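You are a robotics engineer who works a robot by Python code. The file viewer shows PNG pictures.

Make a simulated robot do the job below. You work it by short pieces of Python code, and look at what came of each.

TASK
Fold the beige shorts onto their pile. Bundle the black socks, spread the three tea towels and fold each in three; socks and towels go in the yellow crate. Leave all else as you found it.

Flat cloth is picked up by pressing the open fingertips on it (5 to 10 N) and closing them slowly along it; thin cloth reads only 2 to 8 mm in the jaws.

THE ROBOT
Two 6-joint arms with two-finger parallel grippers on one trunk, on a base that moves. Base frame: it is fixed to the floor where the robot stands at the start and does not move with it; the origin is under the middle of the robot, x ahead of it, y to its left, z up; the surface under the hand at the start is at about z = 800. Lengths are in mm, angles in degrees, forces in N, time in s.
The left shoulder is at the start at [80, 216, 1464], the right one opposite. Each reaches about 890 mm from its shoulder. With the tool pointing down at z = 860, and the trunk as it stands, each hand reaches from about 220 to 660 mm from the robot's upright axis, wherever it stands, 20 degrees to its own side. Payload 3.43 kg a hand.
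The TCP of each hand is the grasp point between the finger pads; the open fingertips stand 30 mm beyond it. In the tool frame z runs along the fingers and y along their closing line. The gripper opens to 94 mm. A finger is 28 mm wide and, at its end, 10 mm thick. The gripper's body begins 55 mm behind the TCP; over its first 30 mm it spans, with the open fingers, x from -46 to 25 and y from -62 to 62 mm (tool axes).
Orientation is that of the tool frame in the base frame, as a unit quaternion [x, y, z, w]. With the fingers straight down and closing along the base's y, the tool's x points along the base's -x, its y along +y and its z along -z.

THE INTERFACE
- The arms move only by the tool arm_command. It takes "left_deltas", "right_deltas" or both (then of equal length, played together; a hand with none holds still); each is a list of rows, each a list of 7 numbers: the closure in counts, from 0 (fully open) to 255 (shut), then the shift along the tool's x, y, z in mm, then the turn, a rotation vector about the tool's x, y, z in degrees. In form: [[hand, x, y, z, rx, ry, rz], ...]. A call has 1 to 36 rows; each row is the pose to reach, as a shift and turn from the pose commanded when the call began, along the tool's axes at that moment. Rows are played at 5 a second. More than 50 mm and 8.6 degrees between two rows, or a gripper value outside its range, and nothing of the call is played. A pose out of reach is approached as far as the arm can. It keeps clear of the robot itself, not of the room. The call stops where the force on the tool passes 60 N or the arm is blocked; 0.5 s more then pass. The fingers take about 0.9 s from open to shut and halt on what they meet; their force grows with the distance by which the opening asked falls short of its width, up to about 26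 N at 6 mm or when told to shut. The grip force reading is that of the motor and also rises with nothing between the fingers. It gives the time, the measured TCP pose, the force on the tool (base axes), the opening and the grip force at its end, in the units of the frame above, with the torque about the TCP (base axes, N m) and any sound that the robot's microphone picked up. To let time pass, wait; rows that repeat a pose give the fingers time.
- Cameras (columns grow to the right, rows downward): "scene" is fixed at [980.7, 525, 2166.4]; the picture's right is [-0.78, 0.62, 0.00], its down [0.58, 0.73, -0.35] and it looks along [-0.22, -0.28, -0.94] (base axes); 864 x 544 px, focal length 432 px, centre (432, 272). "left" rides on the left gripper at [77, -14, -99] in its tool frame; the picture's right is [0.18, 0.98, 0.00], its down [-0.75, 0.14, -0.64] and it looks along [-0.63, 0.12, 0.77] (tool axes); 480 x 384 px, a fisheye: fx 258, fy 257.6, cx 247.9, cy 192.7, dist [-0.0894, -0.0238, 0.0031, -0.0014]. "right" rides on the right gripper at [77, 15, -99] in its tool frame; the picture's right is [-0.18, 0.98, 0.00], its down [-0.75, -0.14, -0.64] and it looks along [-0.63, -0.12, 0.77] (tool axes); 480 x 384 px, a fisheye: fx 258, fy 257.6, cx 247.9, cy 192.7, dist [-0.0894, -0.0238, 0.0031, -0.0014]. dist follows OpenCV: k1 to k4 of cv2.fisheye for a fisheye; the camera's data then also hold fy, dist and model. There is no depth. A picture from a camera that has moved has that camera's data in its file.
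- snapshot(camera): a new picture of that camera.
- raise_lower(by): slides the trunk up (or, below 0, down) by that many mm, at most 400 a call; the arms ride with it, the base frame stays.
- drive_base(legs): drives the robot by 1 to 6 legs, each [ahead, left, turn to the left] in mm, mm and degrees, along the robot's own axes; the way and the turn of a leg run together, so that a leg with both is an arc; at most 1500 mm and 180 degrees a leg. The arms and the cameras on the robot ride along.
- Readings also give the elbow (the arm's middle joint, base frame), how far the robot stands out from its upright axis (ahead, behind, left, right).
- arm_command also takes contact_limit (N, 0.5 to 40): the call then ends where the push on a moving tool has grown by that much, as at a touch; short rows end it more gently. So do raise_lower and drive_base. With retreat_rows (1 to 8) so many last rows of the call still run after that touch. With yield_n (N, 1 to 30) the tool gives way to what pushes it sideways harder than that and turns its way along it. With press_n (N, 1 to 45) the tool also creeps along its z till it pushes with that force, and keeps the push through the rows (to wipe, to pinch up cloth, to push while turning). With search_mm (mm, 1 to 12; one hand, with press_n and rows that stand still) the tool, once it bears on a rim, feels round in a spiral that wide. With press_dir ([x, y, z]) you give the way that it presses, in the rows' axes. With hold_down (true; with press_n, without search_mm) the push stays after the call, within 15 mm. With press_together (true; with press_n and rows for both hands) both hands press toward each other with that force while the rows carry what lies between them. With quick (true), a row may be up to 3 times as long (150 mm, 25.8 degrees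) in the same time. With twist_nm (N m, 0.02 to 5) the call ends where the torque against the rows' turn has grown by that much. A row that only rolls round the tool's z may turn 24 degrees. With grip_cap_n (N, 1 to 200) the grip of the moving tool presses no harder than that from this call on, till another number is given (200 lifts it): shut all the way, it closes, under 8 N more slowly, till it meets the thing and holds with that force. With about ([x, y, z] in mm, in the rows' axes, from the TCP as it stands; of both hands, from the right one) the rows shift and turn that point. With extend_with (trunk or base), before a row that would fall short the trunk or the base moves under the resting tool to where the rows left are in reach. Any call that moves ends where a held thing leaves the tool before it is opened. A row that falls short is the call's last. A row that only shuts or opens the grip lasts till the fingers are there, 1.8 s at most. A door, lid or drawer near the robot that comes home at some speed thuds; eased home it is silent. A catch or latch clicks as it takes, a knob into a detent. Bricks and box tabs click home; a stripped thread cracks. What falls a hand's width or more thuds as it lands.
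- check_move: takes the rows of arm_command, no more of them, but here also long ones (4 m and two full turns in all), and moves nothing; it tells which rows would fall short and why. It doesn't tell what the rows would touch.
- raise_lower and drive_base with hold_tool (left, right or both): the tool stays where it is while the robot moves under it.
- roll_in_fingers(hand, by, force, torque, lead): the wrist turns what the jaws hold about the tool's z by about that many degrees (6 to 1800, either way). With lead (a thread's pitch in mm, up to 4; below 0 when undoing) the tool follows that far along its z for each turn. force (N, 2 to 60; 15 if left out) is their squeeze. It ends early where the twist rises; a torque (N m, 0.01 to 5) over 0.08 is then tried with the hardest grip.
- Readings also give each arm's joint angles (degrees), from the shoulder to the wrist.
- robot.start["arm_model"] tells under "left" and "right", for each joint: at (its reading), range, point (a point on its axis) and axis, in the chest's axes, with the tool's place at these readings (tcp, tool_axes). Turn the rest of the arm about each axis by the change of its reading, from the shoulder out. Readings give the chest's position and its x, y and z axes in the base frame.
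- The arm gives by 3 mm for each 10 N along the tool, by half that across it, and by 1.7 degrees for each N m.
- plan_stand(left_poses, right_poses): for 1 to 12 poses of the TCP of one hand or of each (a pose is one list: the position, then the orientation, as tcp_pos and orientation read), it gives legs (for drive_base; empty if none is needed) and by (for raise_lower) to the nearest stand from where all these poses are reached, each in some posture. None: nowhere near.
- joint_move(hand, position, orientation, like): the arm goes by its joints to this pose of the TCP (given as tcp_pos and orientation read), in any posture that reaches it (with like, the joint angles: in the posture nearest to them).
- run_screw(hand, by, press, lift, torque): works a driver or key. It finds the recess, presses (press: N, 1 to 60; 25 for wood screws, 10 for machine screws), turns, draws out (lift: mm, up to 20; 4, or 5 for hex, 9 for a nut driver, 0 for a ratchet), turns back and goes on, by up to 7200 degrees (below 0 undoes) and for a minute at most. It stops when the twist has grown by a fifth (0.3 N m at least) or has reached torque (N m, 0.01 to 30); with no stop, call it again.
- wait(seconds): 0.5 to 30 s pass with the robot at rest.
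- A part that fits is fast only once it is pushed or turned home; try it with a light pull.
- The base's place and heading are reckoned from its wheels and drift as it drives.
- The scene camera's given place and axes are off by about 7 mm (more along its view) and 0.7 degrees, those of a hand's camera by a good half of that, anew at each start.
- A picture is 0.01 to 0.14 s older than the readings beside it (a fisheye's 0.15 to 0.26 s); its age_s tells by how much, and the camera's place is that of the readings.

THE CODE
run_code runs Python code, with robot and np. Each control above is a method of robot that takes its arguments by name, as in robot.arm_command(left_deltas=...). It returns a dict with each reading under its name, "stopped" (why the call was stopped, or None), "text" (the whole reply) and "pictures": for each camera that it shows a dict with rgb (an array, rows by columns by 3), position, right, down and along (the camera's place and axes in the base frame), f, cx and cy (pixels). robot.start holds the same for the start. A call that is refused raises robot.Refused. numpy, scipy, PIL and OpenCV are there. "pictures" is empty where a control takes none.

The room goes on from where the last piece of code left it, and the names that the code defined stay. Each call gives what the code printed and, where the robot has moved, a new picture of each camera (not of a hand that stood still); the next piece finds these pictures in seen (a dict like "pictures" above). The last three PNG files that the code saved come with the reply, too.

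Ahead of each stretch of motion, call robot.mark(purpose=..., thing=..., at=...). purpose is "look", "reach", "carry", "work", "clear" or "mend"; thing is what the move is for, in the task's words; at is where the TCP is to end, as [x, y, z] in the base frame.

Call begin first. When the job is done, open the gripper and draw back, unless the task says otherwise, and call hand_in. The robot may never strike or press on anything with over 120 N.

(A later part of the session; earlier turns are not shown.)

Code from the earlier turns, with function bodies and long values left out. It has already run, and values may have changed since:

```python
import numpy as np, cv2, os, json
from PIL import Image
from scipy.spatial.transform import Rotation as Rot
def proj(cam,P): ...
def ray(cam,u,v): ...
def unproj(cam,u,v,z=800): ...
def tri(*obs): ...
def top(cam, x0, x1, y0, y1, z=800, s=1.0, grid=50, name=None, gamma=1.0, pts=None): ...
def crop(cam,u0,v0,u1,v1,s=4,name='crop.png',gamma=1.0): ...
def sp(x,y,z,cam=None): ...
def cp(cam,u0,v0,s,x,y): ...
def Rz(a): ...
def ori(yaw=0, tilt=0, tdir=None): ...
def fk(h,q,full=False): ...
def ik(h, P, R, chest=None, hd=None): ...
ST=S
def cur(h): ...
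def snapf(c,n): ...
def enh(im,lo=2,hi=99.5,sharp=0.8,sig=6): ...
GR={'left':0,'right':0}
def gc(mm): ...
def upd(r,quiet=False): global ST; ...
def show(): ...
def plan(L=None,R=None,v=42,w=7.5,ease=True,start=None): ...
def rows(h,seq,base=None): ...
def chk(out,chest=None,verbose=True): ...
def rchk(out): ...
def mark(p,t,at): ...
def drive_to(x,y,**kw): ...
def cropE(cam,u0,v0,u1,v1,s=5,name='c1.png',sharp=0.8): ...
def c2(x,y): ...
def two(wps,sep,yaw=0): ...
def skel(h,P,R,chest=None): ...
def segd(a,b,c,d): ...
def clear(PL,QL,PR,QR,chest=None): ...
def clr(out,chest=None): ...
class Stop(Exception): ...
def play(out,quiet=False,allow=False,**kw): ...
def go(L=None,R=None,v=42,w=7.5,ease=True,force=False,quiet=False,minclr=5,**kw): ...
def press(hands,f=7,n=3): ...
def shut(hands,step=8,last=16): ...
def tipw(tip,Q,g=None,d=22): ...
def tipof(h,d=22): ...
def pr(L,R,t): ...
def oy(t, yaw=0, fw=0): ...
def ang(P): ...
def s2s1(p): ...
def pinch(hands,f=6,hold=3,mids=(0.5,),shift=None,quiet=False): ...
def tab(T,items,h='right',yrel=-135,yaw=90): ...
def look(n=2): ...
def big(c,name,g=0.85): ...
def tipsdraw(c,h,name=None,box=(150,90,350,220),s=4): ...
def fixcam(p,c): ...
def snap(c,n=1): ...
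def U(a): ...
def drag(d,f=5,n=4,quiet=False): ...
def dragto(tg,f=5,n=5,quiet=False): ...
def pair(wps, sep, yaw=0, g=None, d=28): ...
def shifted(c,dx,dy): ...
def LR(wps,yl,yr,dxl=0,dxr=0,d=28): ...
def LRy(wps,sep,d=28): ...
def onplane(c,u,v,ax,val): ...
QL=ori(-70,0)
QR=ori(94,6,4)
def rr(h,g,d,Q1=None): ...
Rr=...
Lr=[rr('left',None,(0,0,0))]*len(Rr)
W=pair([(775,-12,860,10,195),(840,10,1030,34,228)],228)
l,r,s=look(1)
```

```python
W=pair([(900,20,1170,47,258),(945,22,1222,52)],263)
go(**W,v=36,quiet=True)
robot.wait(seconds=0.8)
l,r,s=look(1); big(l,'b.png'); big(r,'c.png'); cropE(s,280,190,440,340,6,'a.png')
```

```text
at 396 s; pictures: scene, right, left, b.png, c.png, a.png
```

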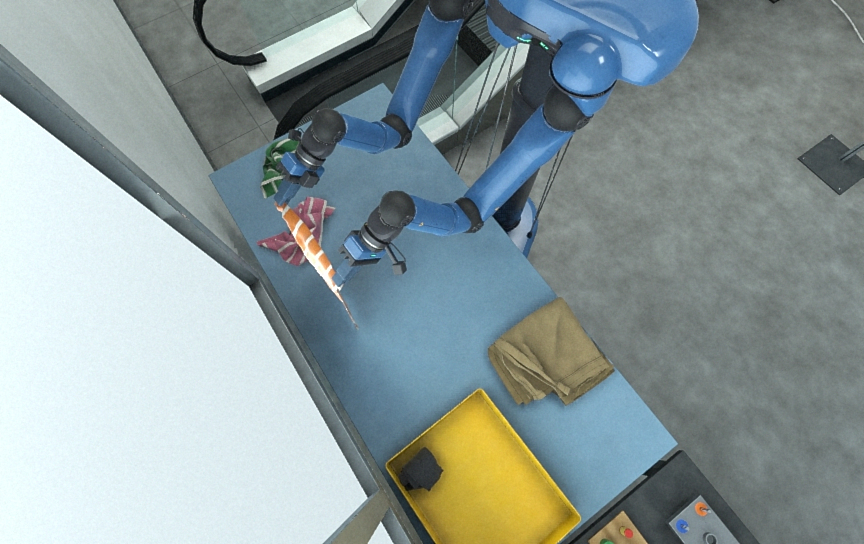

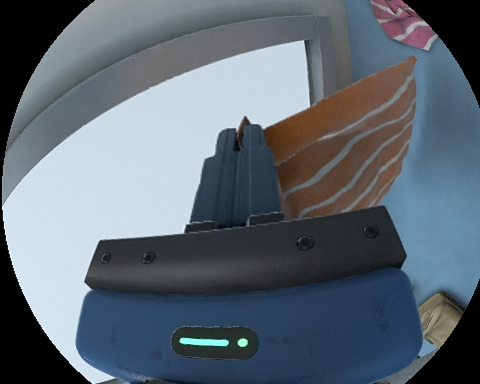

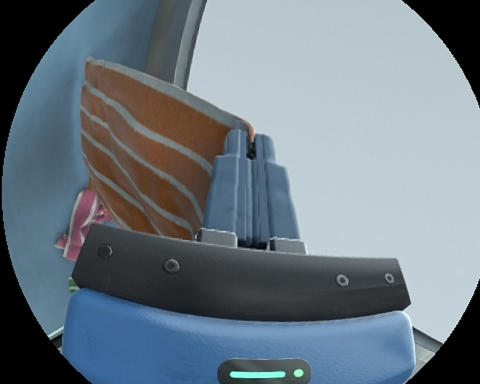

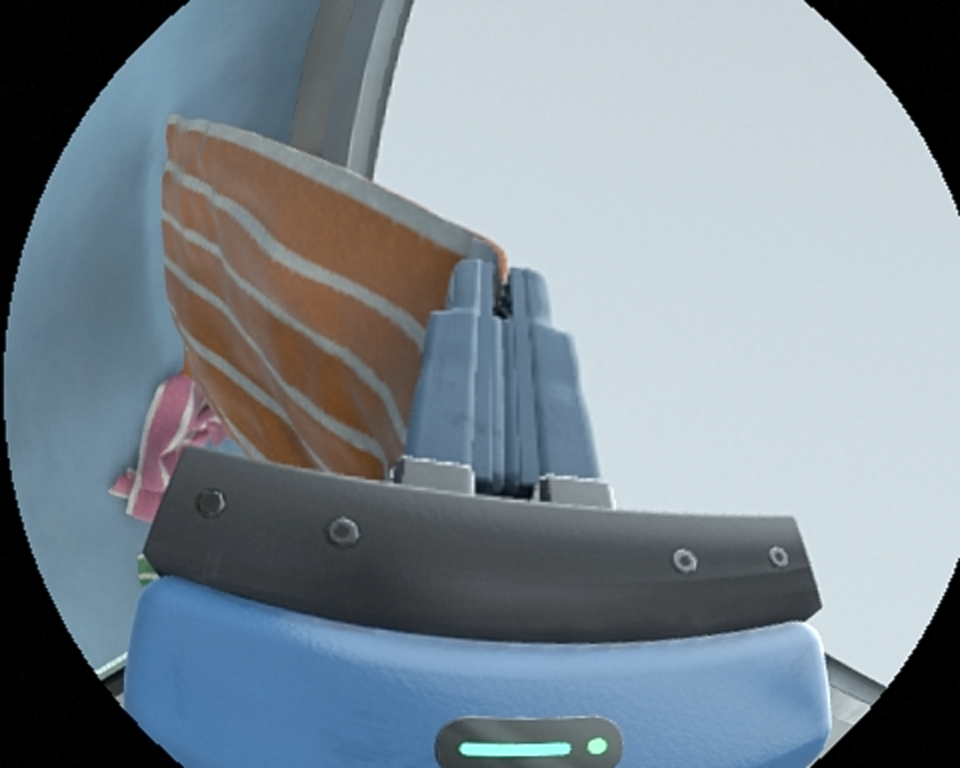

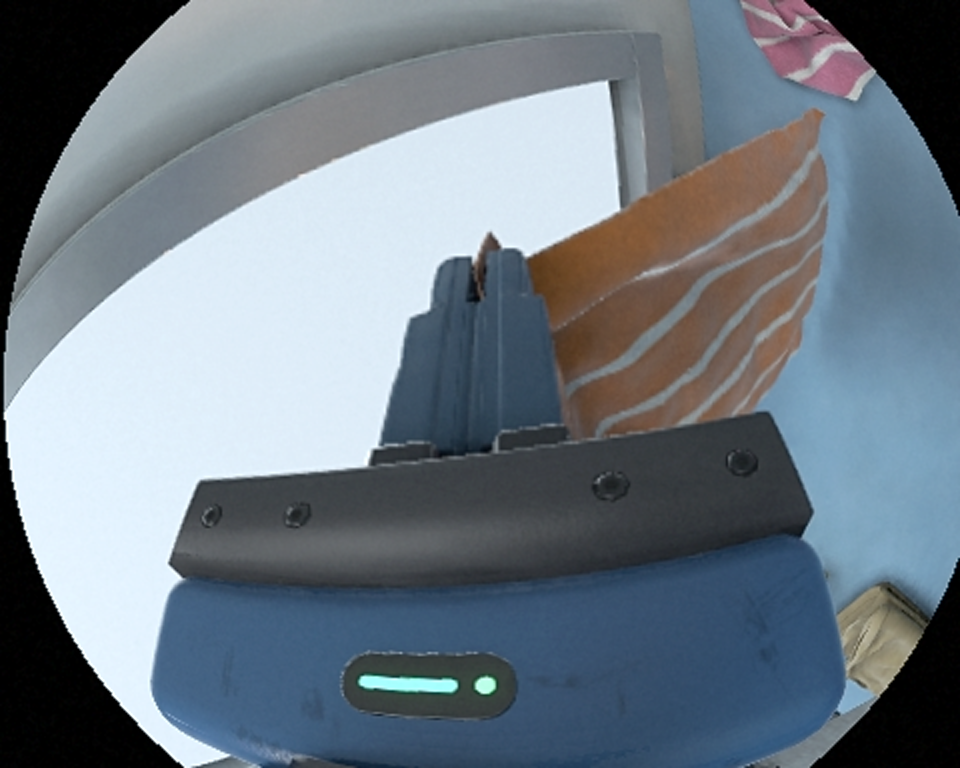

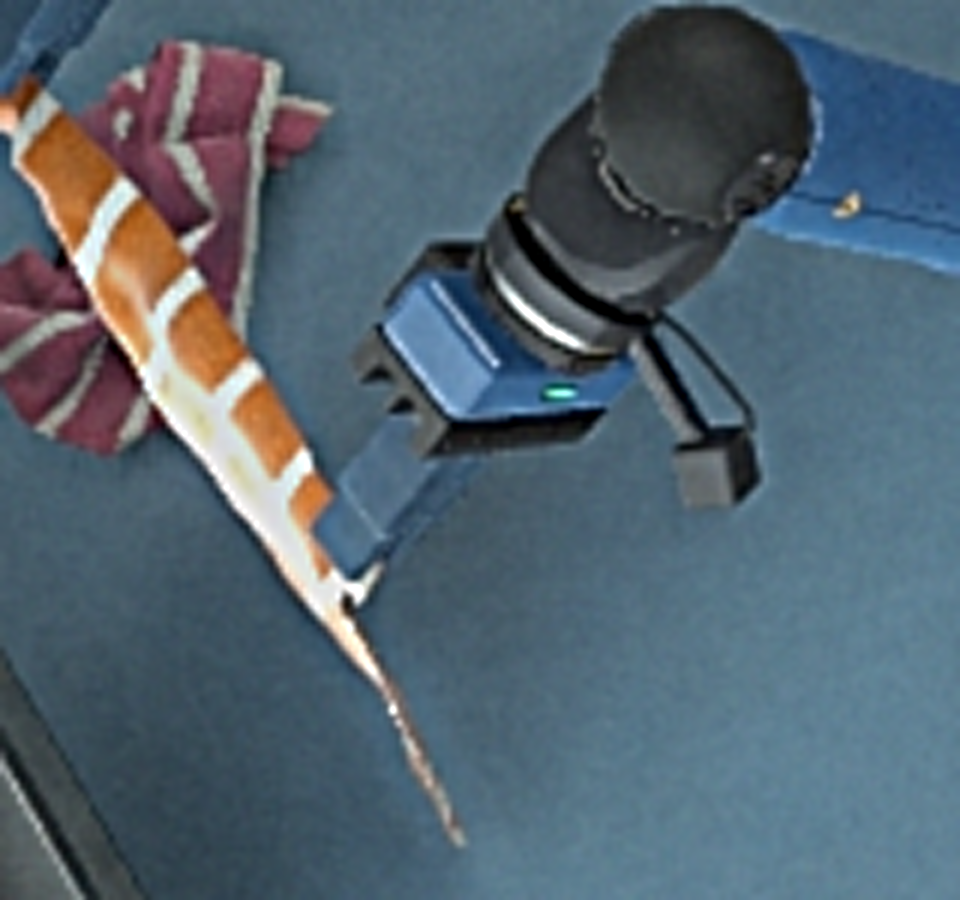

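```python
W=pair([(915,22,1202,50),(860,21,1162,46),(700,20,1005,34),(585,20,890,14),(532,20,842,0),(546,20,807,0)],263)
o=plan(**W,v=[30,36,38,38,26,14]); print(len(o['right']),chk(o),clr(o))
mark('work','orange tea towel',W['L'][-1][0])
go(**W,v=[30,36,38,38,26,14])
l,r,s=look(1); top(shifted(s,1,27),420,1000,-250,250,z=802,s=1.8,name='a.png');big(l,'b.png'); big(r,'c.png')
```

```text
20 True ((163, 'fore', 'fore'), 0)
t=400.6 stop=None base=[215.6, -36.1, 0.4] chestz=1372
  L [545.9 152.8 834.8] z=[-0.  0. -1.] y=[ 1.  0. -0.] F=[0.4, 0.5, 0.3] gap=3.0 gf=4.1 q=[  -6  -17    0  118    0 -101  -84]
  R [ 547.3 -112.6  834.1] z=[ 0. -0. -1.] y=[-1.  0. -0.] F=[0.4, 1.3, 2.5] gap=3.0 gf=4.5 q=[ -29  -11    0  113    0 -102  -60]
  > left joints allow a turn about the tool's z of: [80.0, -250.0] | right joints allow a turn about the tool's z of: [230.0, -110.0] | stops so far: 1
at 401 s; pictures: scene, right, left, a.png, b.png, c.png
```

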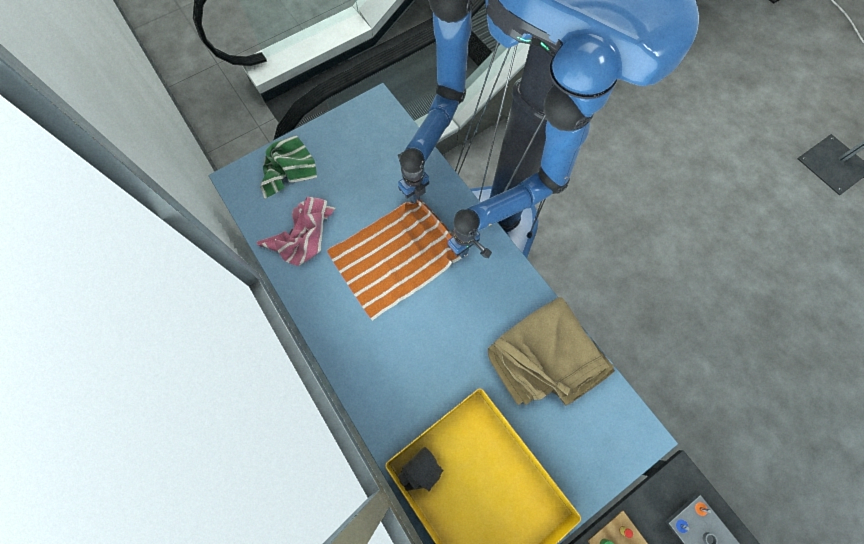

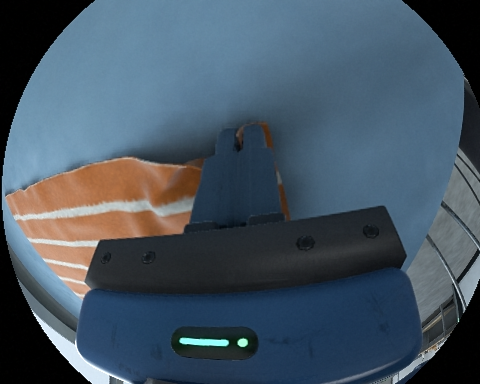

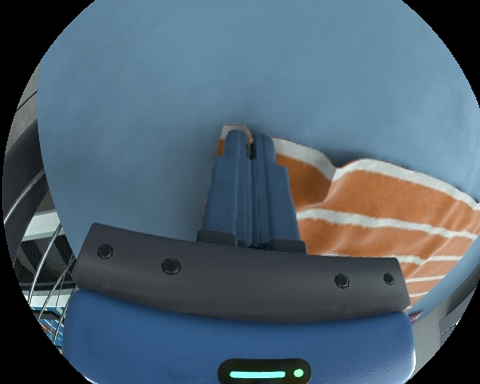

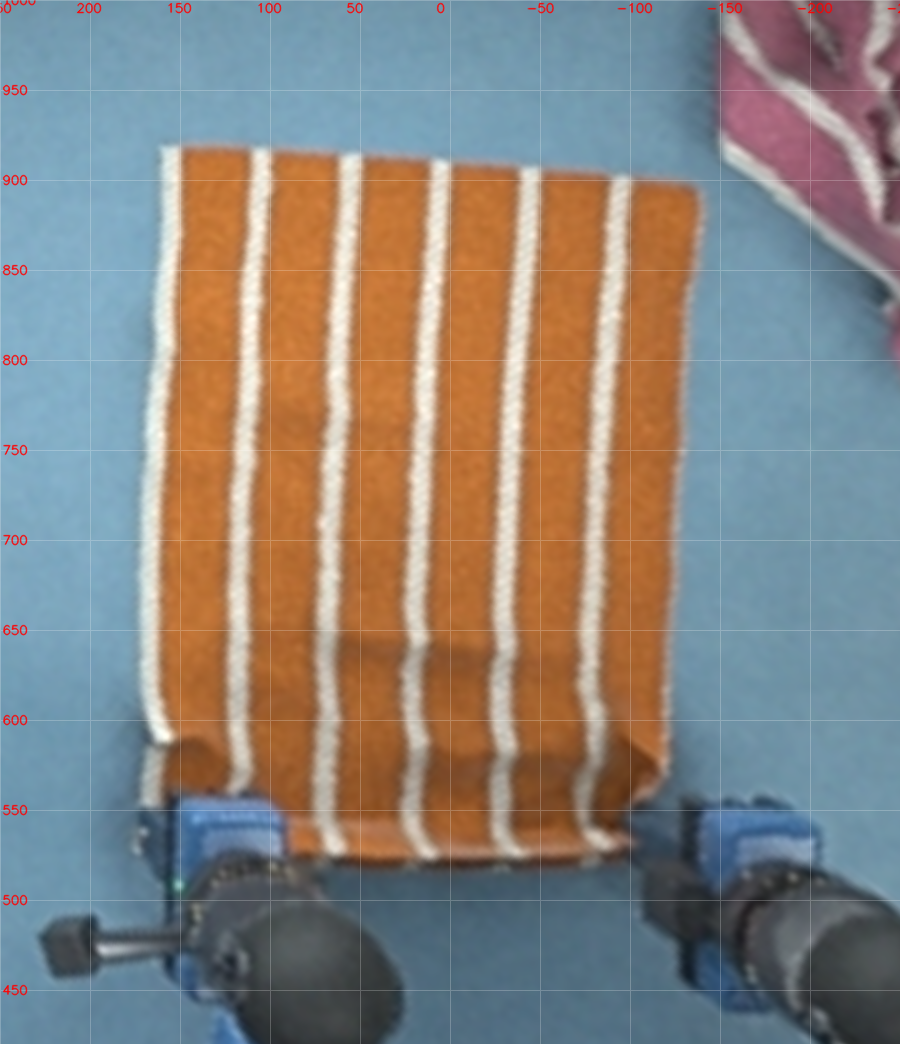

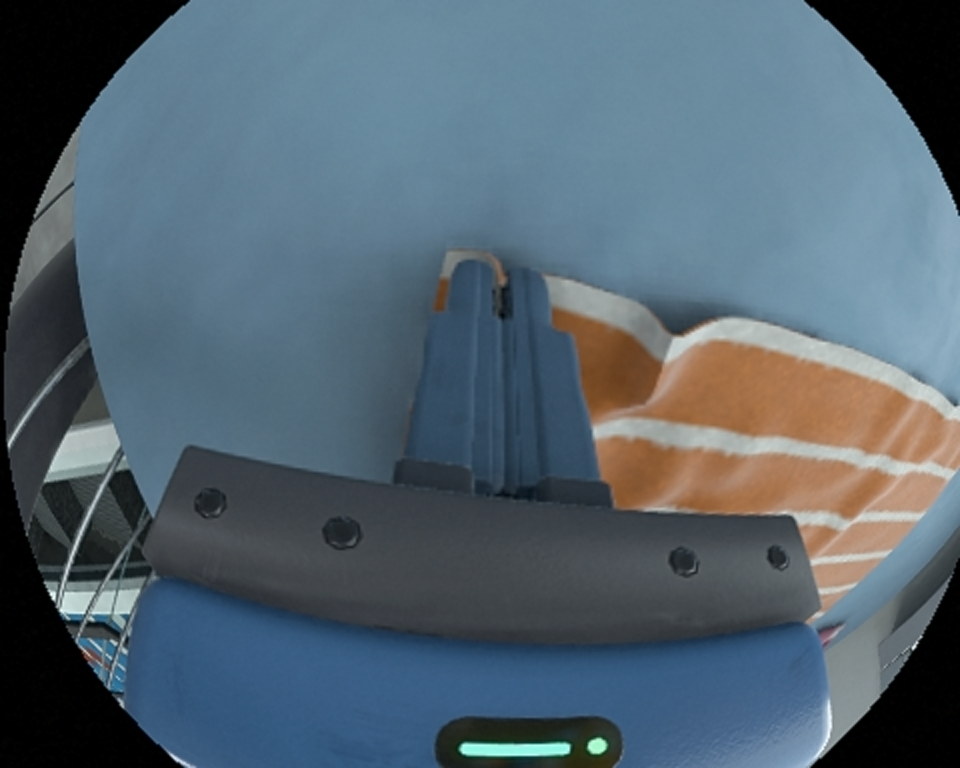

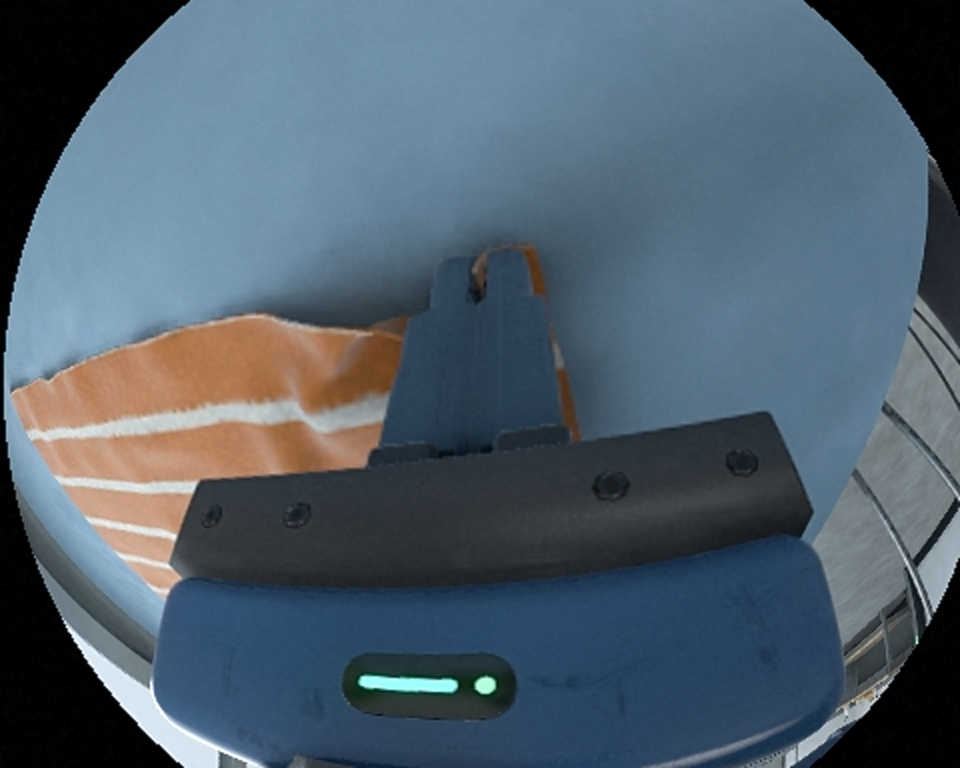

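```python
def unpinch(hands,back,gap=50,f=5,n=4,hold=2,extra=0):
    kw={}
    for h in hands:
        b=np.array([*back[h],0.][:3],float)
        kw[h+'_deltas']=[rr(h,None,(0,0,0))]*hold+[rr(h,gap*k/n,b*k/n) for k in range(1,n+1)]+[rr(h,gap,b)]*extra
    r=upd(robot.arm_command(**kw,press_n=f),True)
    for h in hands: GR[h]=gc(gap)
    return r
unpinch(['left','right'],{'left':(-40,0),'right':(-40,0)},gap=52,n=5,extra=1)
show()
W=pair([(504,20,830,2,None,54),(600,16,885,10,None,56),(760,14,862,4,None,56)],260)
mark('reach','orange tea towel',W['L'][-1][0])
go(**W,v=[20,40,42],quiet=True)
l,r,s=look(); top(shifted(s,1,27),420,1000,-250,250,z=802,s=1.8,name='a.png')
a=top(l,440,950,-20,200,z=802,s=2,grid=50); b=top(r,440,950,-170,50,z=802,s=2,grid=50)
Image.fromarray(np.hstack([a,b])).save('b.png')
```

```text
t=402.6 stop=None base=[215.6, -36.1, 0.4] chestz=1372
  L [506.6 152.8 832.9] z=[-0.  0. -1.] y=[ 1.  0. -0.] F=[-1.2, -0.2, 1.0] gap=52.4 gf=0.0 q=[ -8 -23   0 122   0 -99 -83]
  R [ 506.7 -113.   833.5] z=[ 0. -0. -1.] y=[-1.  0. -0.] F=[2.2, -0.5, -0.3] gap=51.5 gf=0.1 q=[ -34  -17    0  118    0 -101  -56]
  > left joints allow a turn about the tool's z of: [90.0, -250.0] | right joints allow a turn about the tool's z of: [220.0, -110.0] | stops so far: 1
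at 406 s; pictures: scene, right, left, a.png, b.png
```

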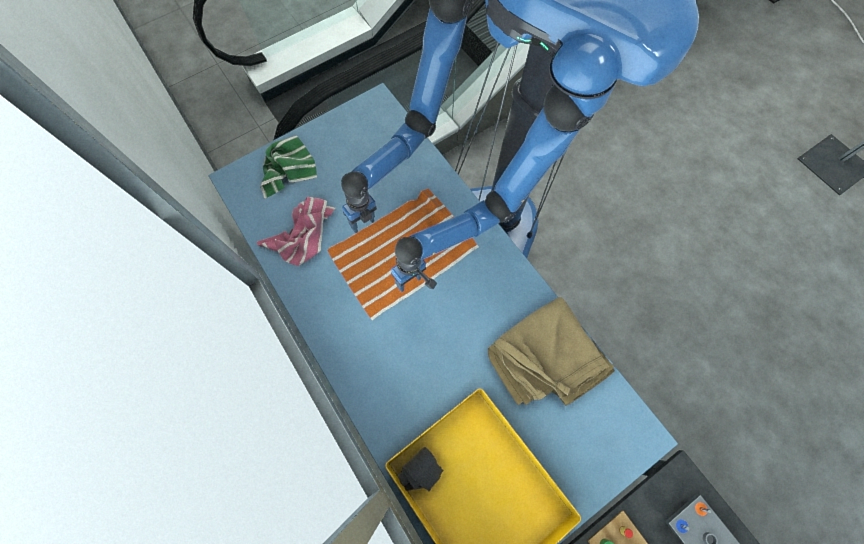

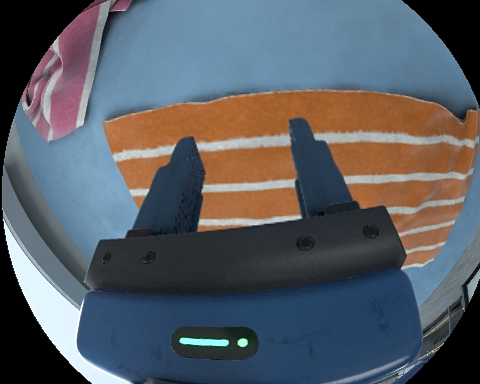

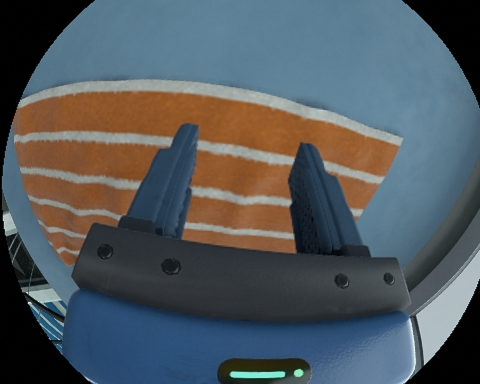

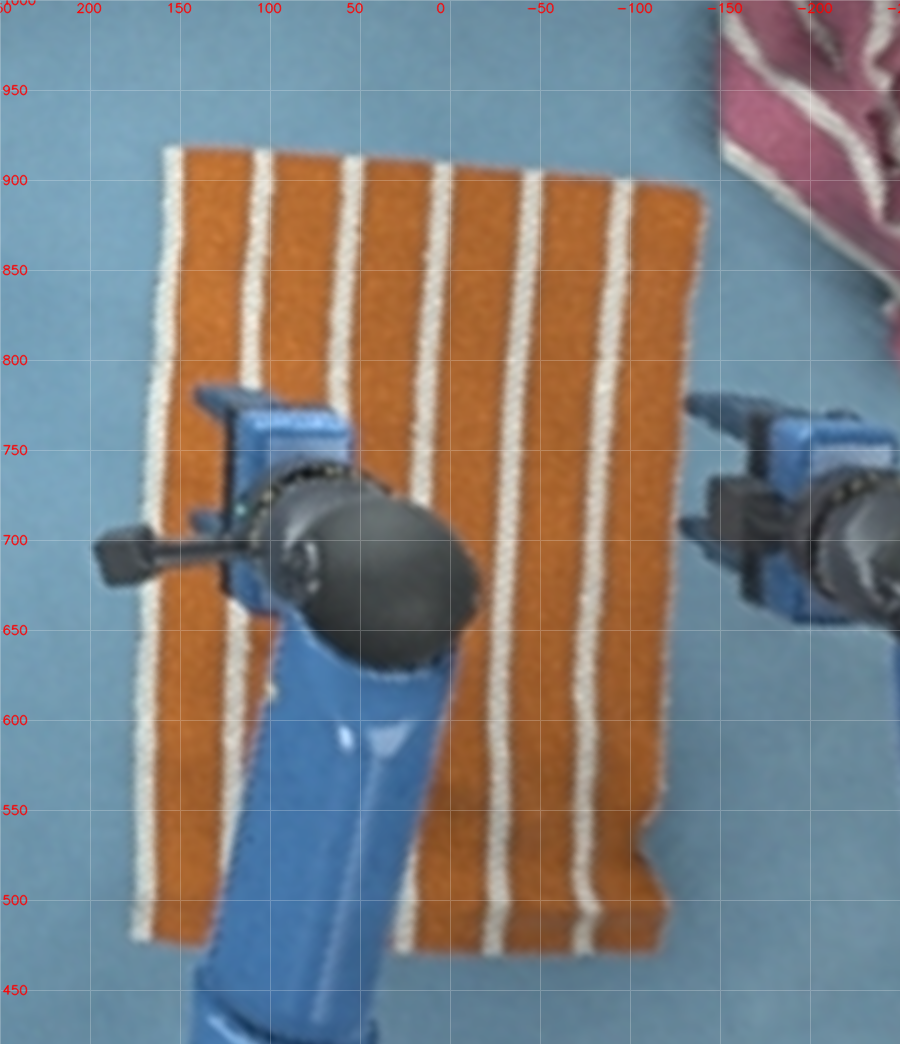

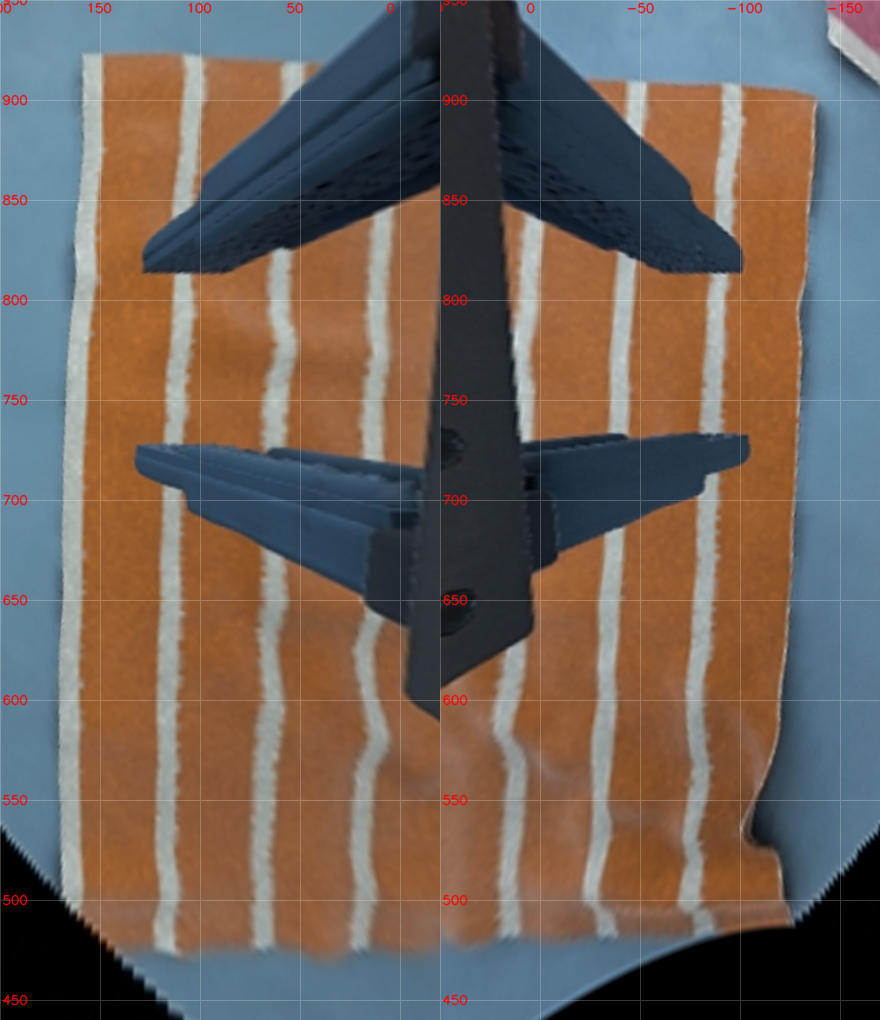

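```python
QL=ori(-93.8,0); QR=ori(86.2,0)
mark('reach','orange tea towel',(773,149,832))
go(L=[((773,149,852),QL,56),((773,149,834),QL,56)],R=[((756,-112,852),QR,56),((756,-112,834),QR,56)],v=20,quiet=True)
pinch(['left','right'],f=8,hold=4,mids=(0.33,0.66),shift={'left':(-8,0),'right':(-8,0)})
assert min(ST['left_finger_gap'],ST['right_finger_gap'])>1.5
W=pair([(760,22,870,10),(785,50,1050,38),(815,76,1210,55)],260)
o=plan(**W,v=38); print(len(o['right']),chk(o),clr(o))
mark('carry','orange tea towel',(840,845,1225))
go(**W,v=38)
l,r,s=look(1); big(l,'b.png'); big(r,'c.png'); cropE(s,290,190,450,340,6,'a.png')
```

```text
t=409.7 stop=None base=[215.6, -36.2, 0.4] chestz=1373
  L [765.5 148.5 831.6] z=[ 0.01 -0.   -1.  ] y=[ 1.   -0.06  0.01] F=[-1.3, -0.6, 8.5] gap=8.2 gf=5.2 q=[ -4  18   0  78   0 -96 -90]
  R [ 748.7 -111.8  831.7] z=[-0. -0. -1.] y=[-1.    0.07  0.  ] F=[1.3, -0.6, 10.8] gap=7.7 gf=5.4 q=[-17  19   0  77   0 -96 -68]
  > left joints allow a turn about the tool's z of: [80.0, -260.0] | right joints allow a turn about the tool's z of: [240.0, -100.0] | stops so far: 1
13 True ((160, 'fore', 'fore'), 1)
t=411.2 stop=stopped in row 3 (right hand): the held thing left the tool; the commanded pose is now the measured one base=[215.7, -36.1, 0.4] chestz=1372
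  L [755.5 152.4 889.5] z=[ 0.16  0.   -0.99] y=[ 0.99 -0.02  0.16] F=[-0.5, -0.2, -1.6] gap=0.0 gf=11.3 q=[  -4   12    0   96    0 -100  -87]
  R [ 753.7 -108.4  889.6] z=[ 0.16 -0.   -0.99] y=[-0.99  0.01 -0.16] F=[1.3, -0.9, -0.6] gap=0.0 gf=16.1 q=[-19  15   0  92  -3 -99 -71]
  > left joints allow a turn about the tool's z of: [80.0, -260.0] | right joints allow a turn about the tool's z of: [240.0, -100.0] | stops so far: 1 | stopped in row 3 (right hand): the held thing left the tool; the commanded pose is now the measured one
Traceback (most recent call last):
  File "code144", line 10, in <module>
    go(**W,v=38)
    ~~^^^^^^^^^^
  File "code45", line 18, in go
    return play(out,quiet,**kw)
  File "code45", line 6, in play
    if not allow and (r['stopped'] or 'out of reach' in r['text']): raise Stop(str(r['stopped']))
                                                                    ^^^^^^^^^^^^^^^^^^^^^^^^^^^^^
Stop: stopped in row 3 (right hand): the held thing left the tool; the commanded pose is now the measured one
at 411 s; pictures: scene, right, left
```

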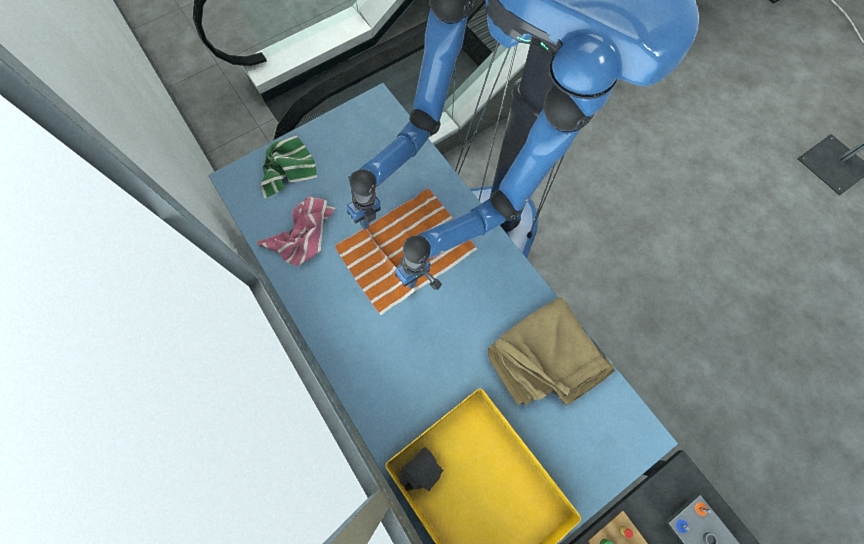

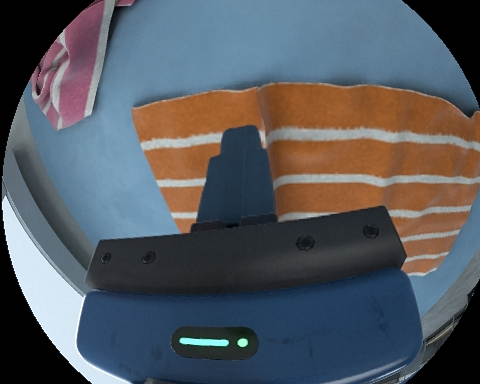

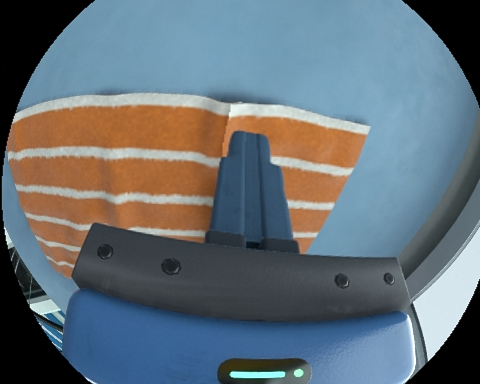

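```python
l,r,s=look(); top(shifted(s,1,27),420,1000,-250,250,z=802,s=1.8,name='a.png')
a=top(l,620,920,60,200,z=802,s=3.4,grid=20); b=top(r,620,920,-170,-30,z=802,s=3.4,grid=20)
Image.fromarray(np.hstack([a,b])).save('b.png')
Image.fromarray(np.hstack([cv2.resize(l['rgb'][70:170,170:310],None,fx=5,fy=5,interpolation=cv2.INTER_CUBIC),cv2.resize(r['rgb'][60:160,190:330],None,fx=5,fy=5,interpolation=cv2.INTER_CUBIC)])).save('c.png')
```

```text
at 411 s; pictures: a.png, b.png, c.png
```

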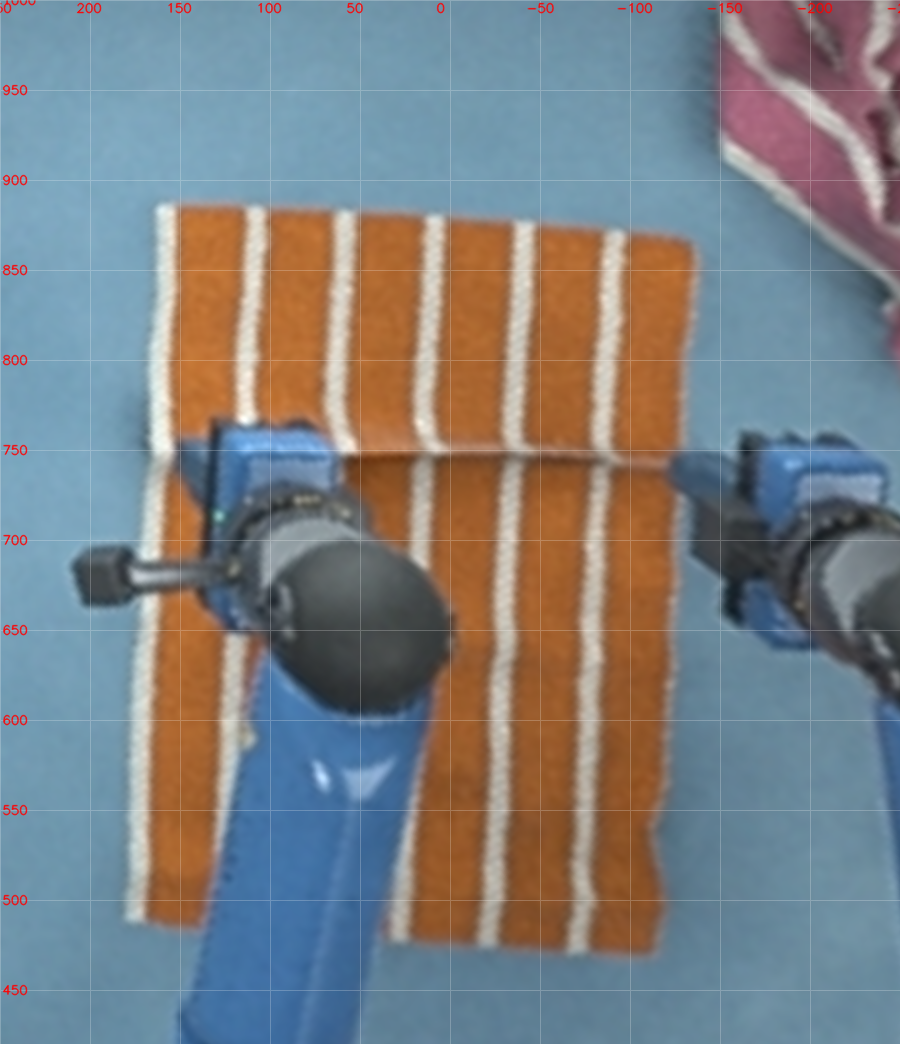

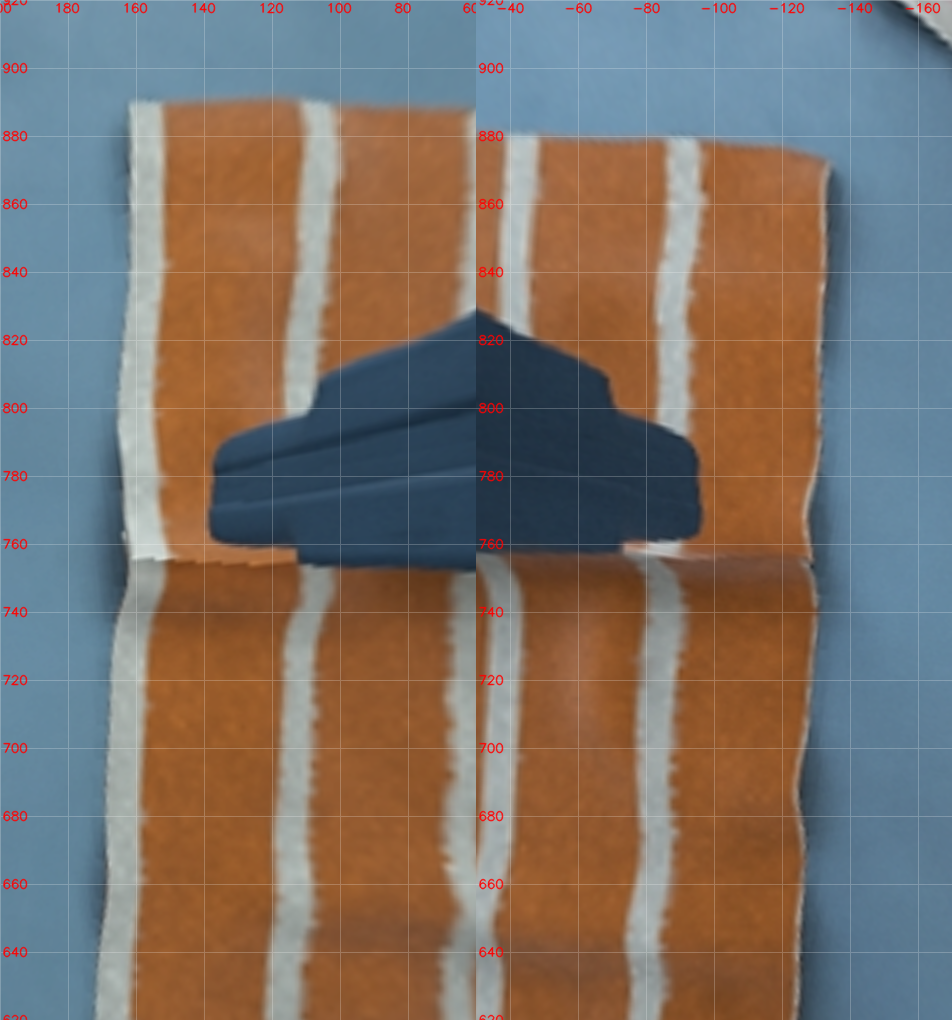

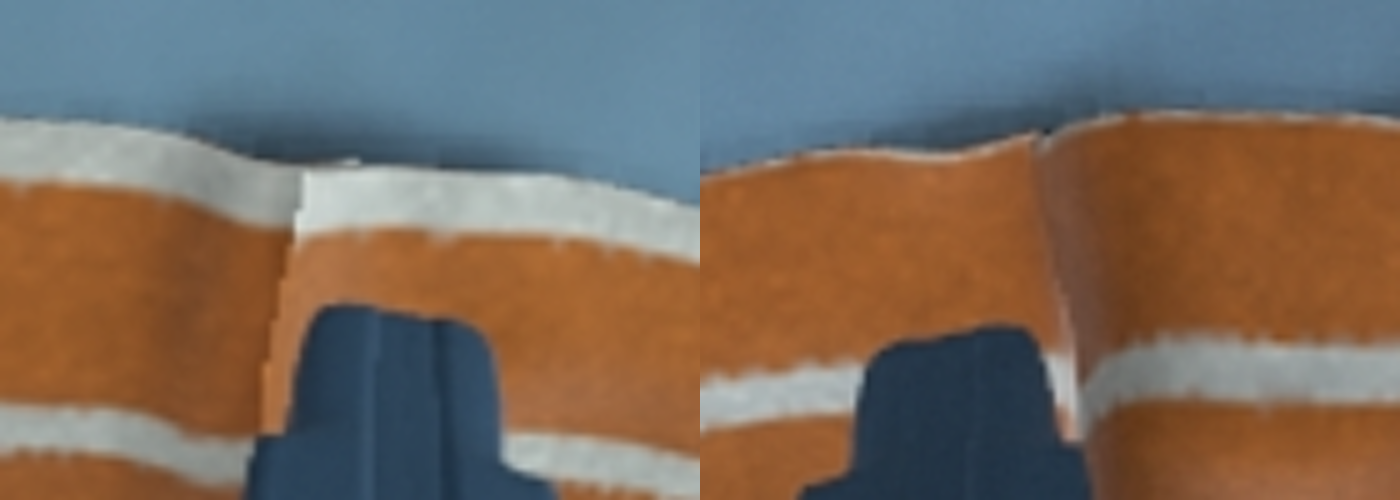

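```python
QL=ori(-93,0); QR=ori(87,0)
mark('mend','orange tea towel',(760,150,832))
go(L=[((759,150,858),QL,38),((759,150,834),QL,38)],R=[((752,-111,858),QR,38),((752,-111,834),QR,38)],v=20,quiet=True)
kw={h+'_deltas':[rr(h,None,(0,0,0))]*4+[rr(h,38+44*k/4,(1.5*k,0,0)) for k in (1,2,3,4)] for h in ('left','right')}
upd(robot.arm_command(**kw,press_n=6)); GR['left']=GR['right']=gc(82)
l,r,s=look(1); big(l,'b.png'); big(r,'c.png'); top(shifted(s,1,27),420,1000,-250,250,z=802,s=1.8,name='a.png')
```

```text
t=415.2 stop=None base=[215.6, -36.2, 0.4] chestz=1372
  L [765.1 149.6 831.7] z=[ 0. -0. -1.] y=[ 1.   -0.05  0.  ] F=[-1.6, 0.2, 6.5] gap=81.6 gf=0.1 q=[ -4  18   0  78   0 -96 -89]
  R [ 756.9 -112.1  831.8] z=[ 0. -0. -1.] y=[-1.    0.06 -0.  ] F=[-1.1, -1.2, 5.6] gap=82.0 gf=0.1 q=[-17  20   0  75   0 -95 -70]
  > left joints allow a turn about the tool's z of: [80.0, -260.0] | right joints allow a turn about the tool's z of: [240.0, -100.0] | stops so far: 1
at 415 s; pictures: scene, right, left, b.png, c.png, a.png
```

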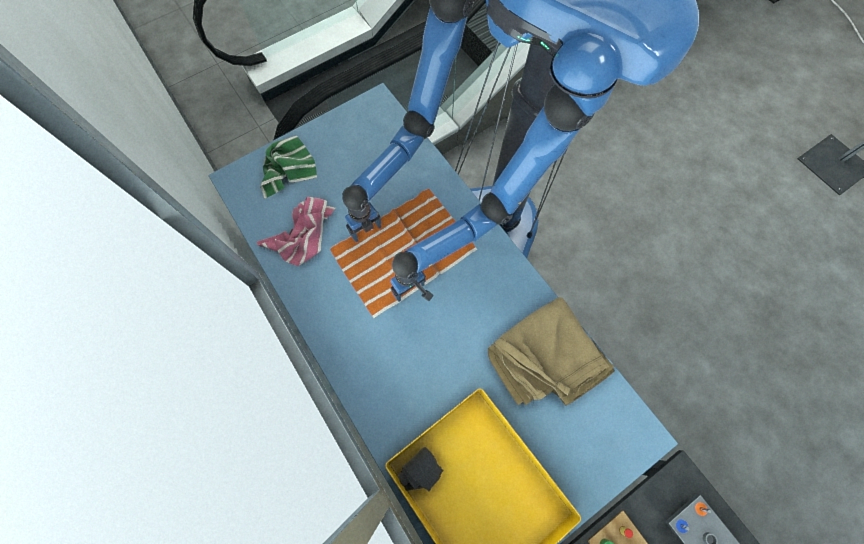

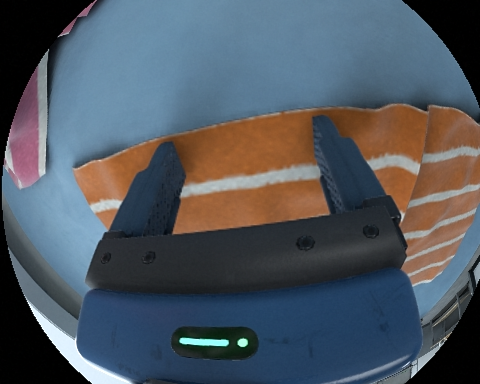

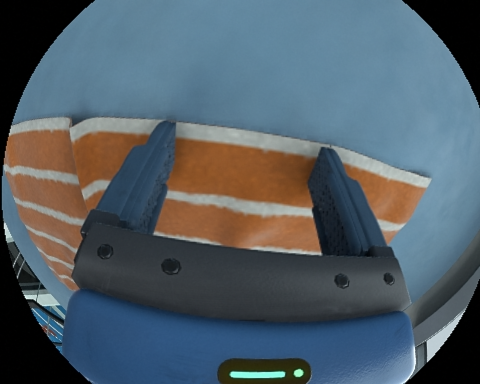

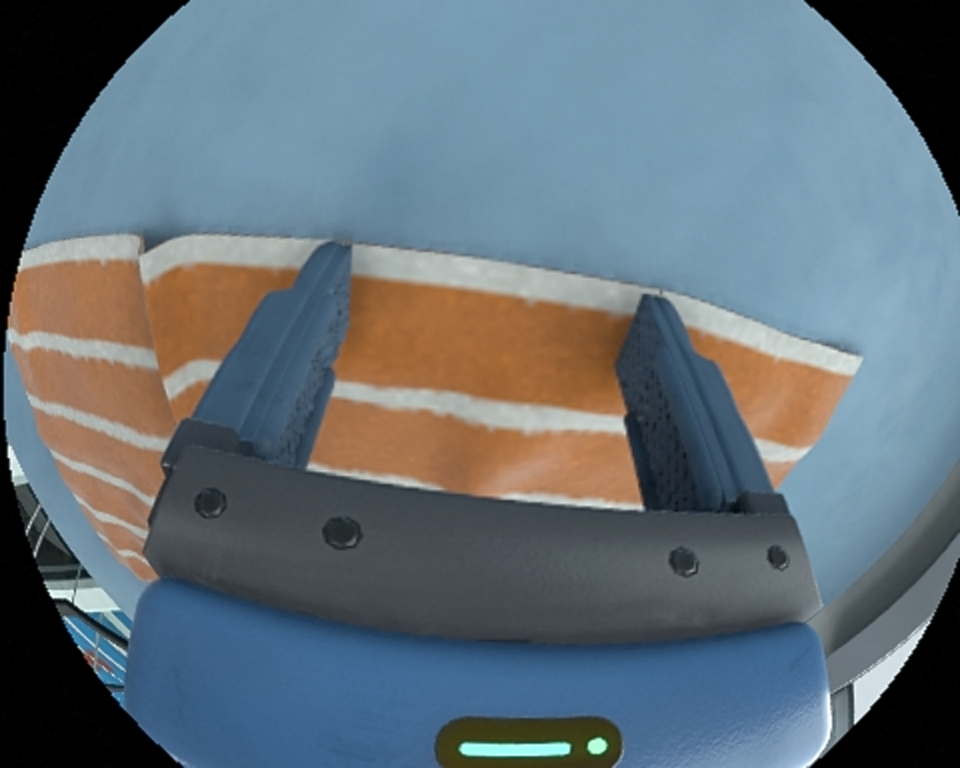

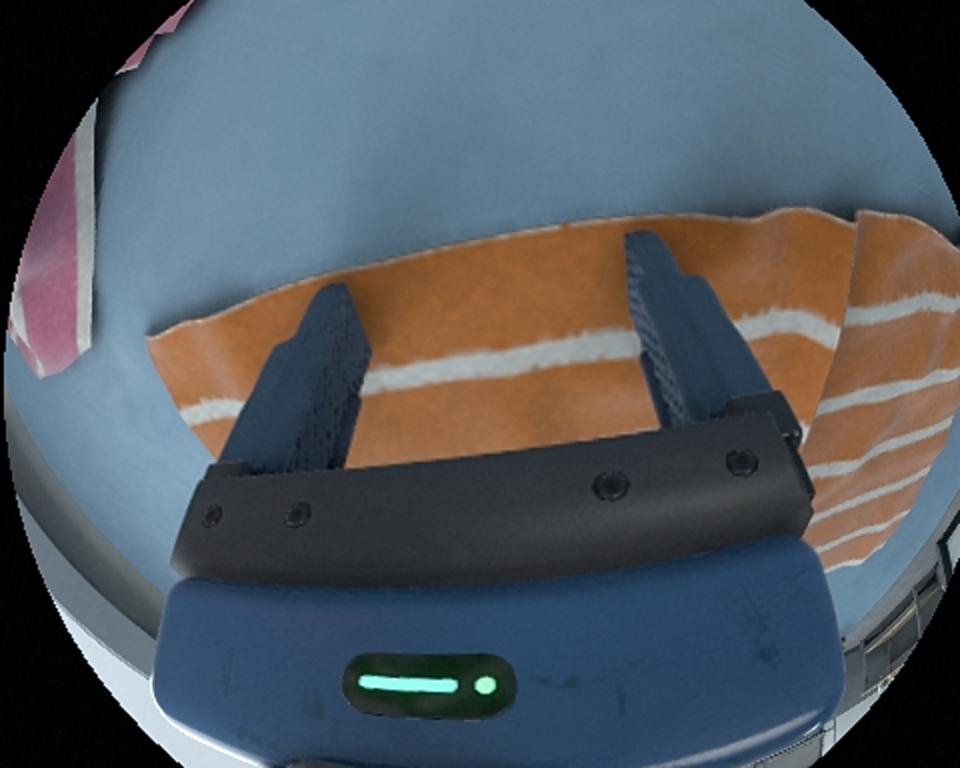

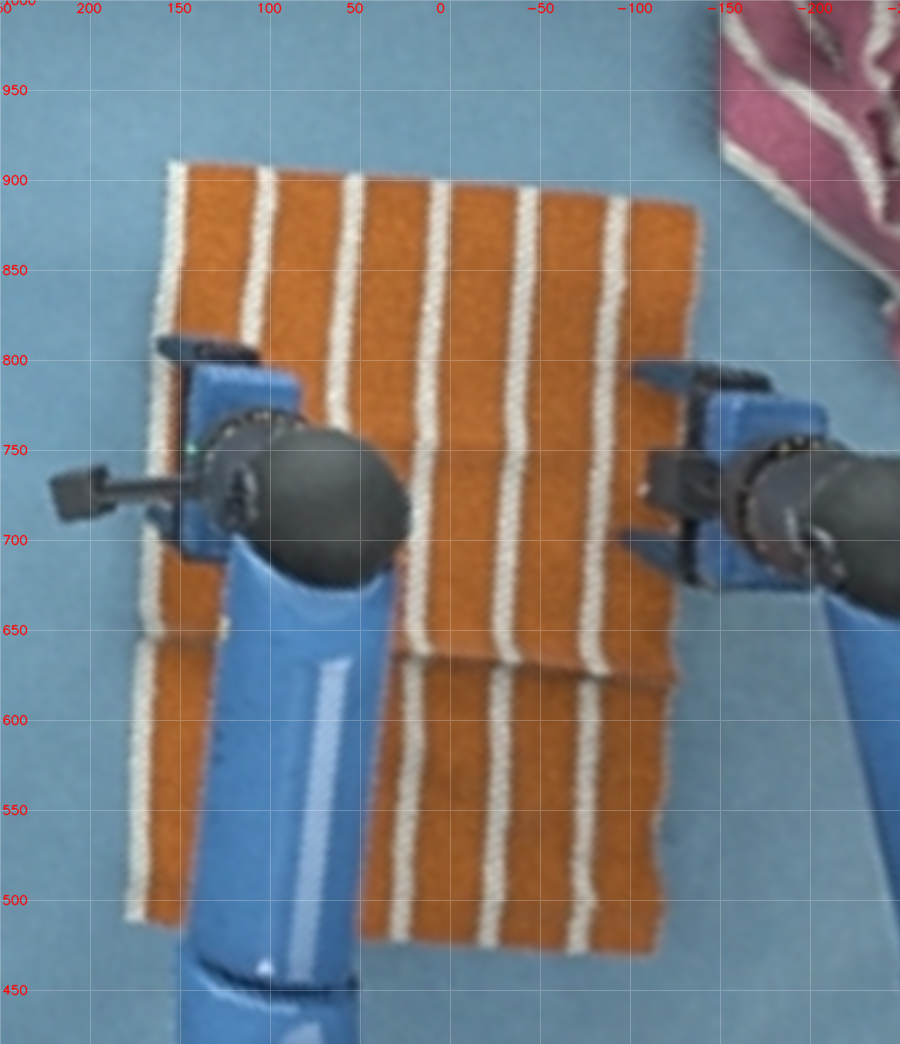

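```python
def pinch2(hands,f=7,hold=4,fr=(0.07,0.16,0.28,0.44,0.62,0.8),shift=None,quiet=False):
    kw={}
    for h in hands:
        g0=GR[h]; s_=cur(h)[1].T@np.array([*shift[h],0.][:3],float); n=len(fr)+1
        kw[h+'_deltas']=[[g0,0,0,0,0,0,0]]*hold+[[float(round(g0+(255-g0)*m)),*(s_*(i+1)/n).round(2).tolist(),0,0,0] for i,m in enumerate(fr)]+[[255,*s_.round(2).tolist(),0,0,0]]*2
    r=robot.arm_command(**kw,press_n=f)
    for h in hands: GR[h]=255
    upd(r,quiet)
    if r['stopped']: raise Stop(r['stopped'])
    return r
QL=ori(-94,0); QR=ori(86,0)
go(L=[((765,150,842),QL,82),((766,149,842),QL,58),((766,149,834),QL,58)],R=[((757,-112,842),QR,82),((746,-113,842),QR,58),((745,-113,834),QR,58)],v=10,ease=False,quiet=True)
pinch2(['left','right'],f=7,shift={'left':(-14,0),'right':(-14,0)})
l,r,s=look(1); big(l,'b.png'); big(r,'c.png')
```

```text
t=419.0 stop=None base=[215.6, -36.2, 0.4] chestz=1372
  L [753.1 148.9 831.6] z=[ 0.  0. -1.] y=[ 1.   -0.07  0.  ] F=[0.9, 1.8, 7.3] gap=3.0 gf=6.5 q=[ -4  16   0  81   0 -97 -90]
  R [ 732.1 -112.6  831.8] z=[-0.  0. -1.] y=[-1.    0.06  0.  ] F=[3.2, 1.4, 5.5] gap=3.2 gf=4.4 q=[-18  16   0  81   0 -97 -68]
  > left joints allow a turn about the tool's z of: [80.0, -260.0] | right joints allow a turn about the tool's z of: [240.0, -100.0] | stops so far: 1
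at 419 s; pictures: scene, right, left, b.png, c.png
```

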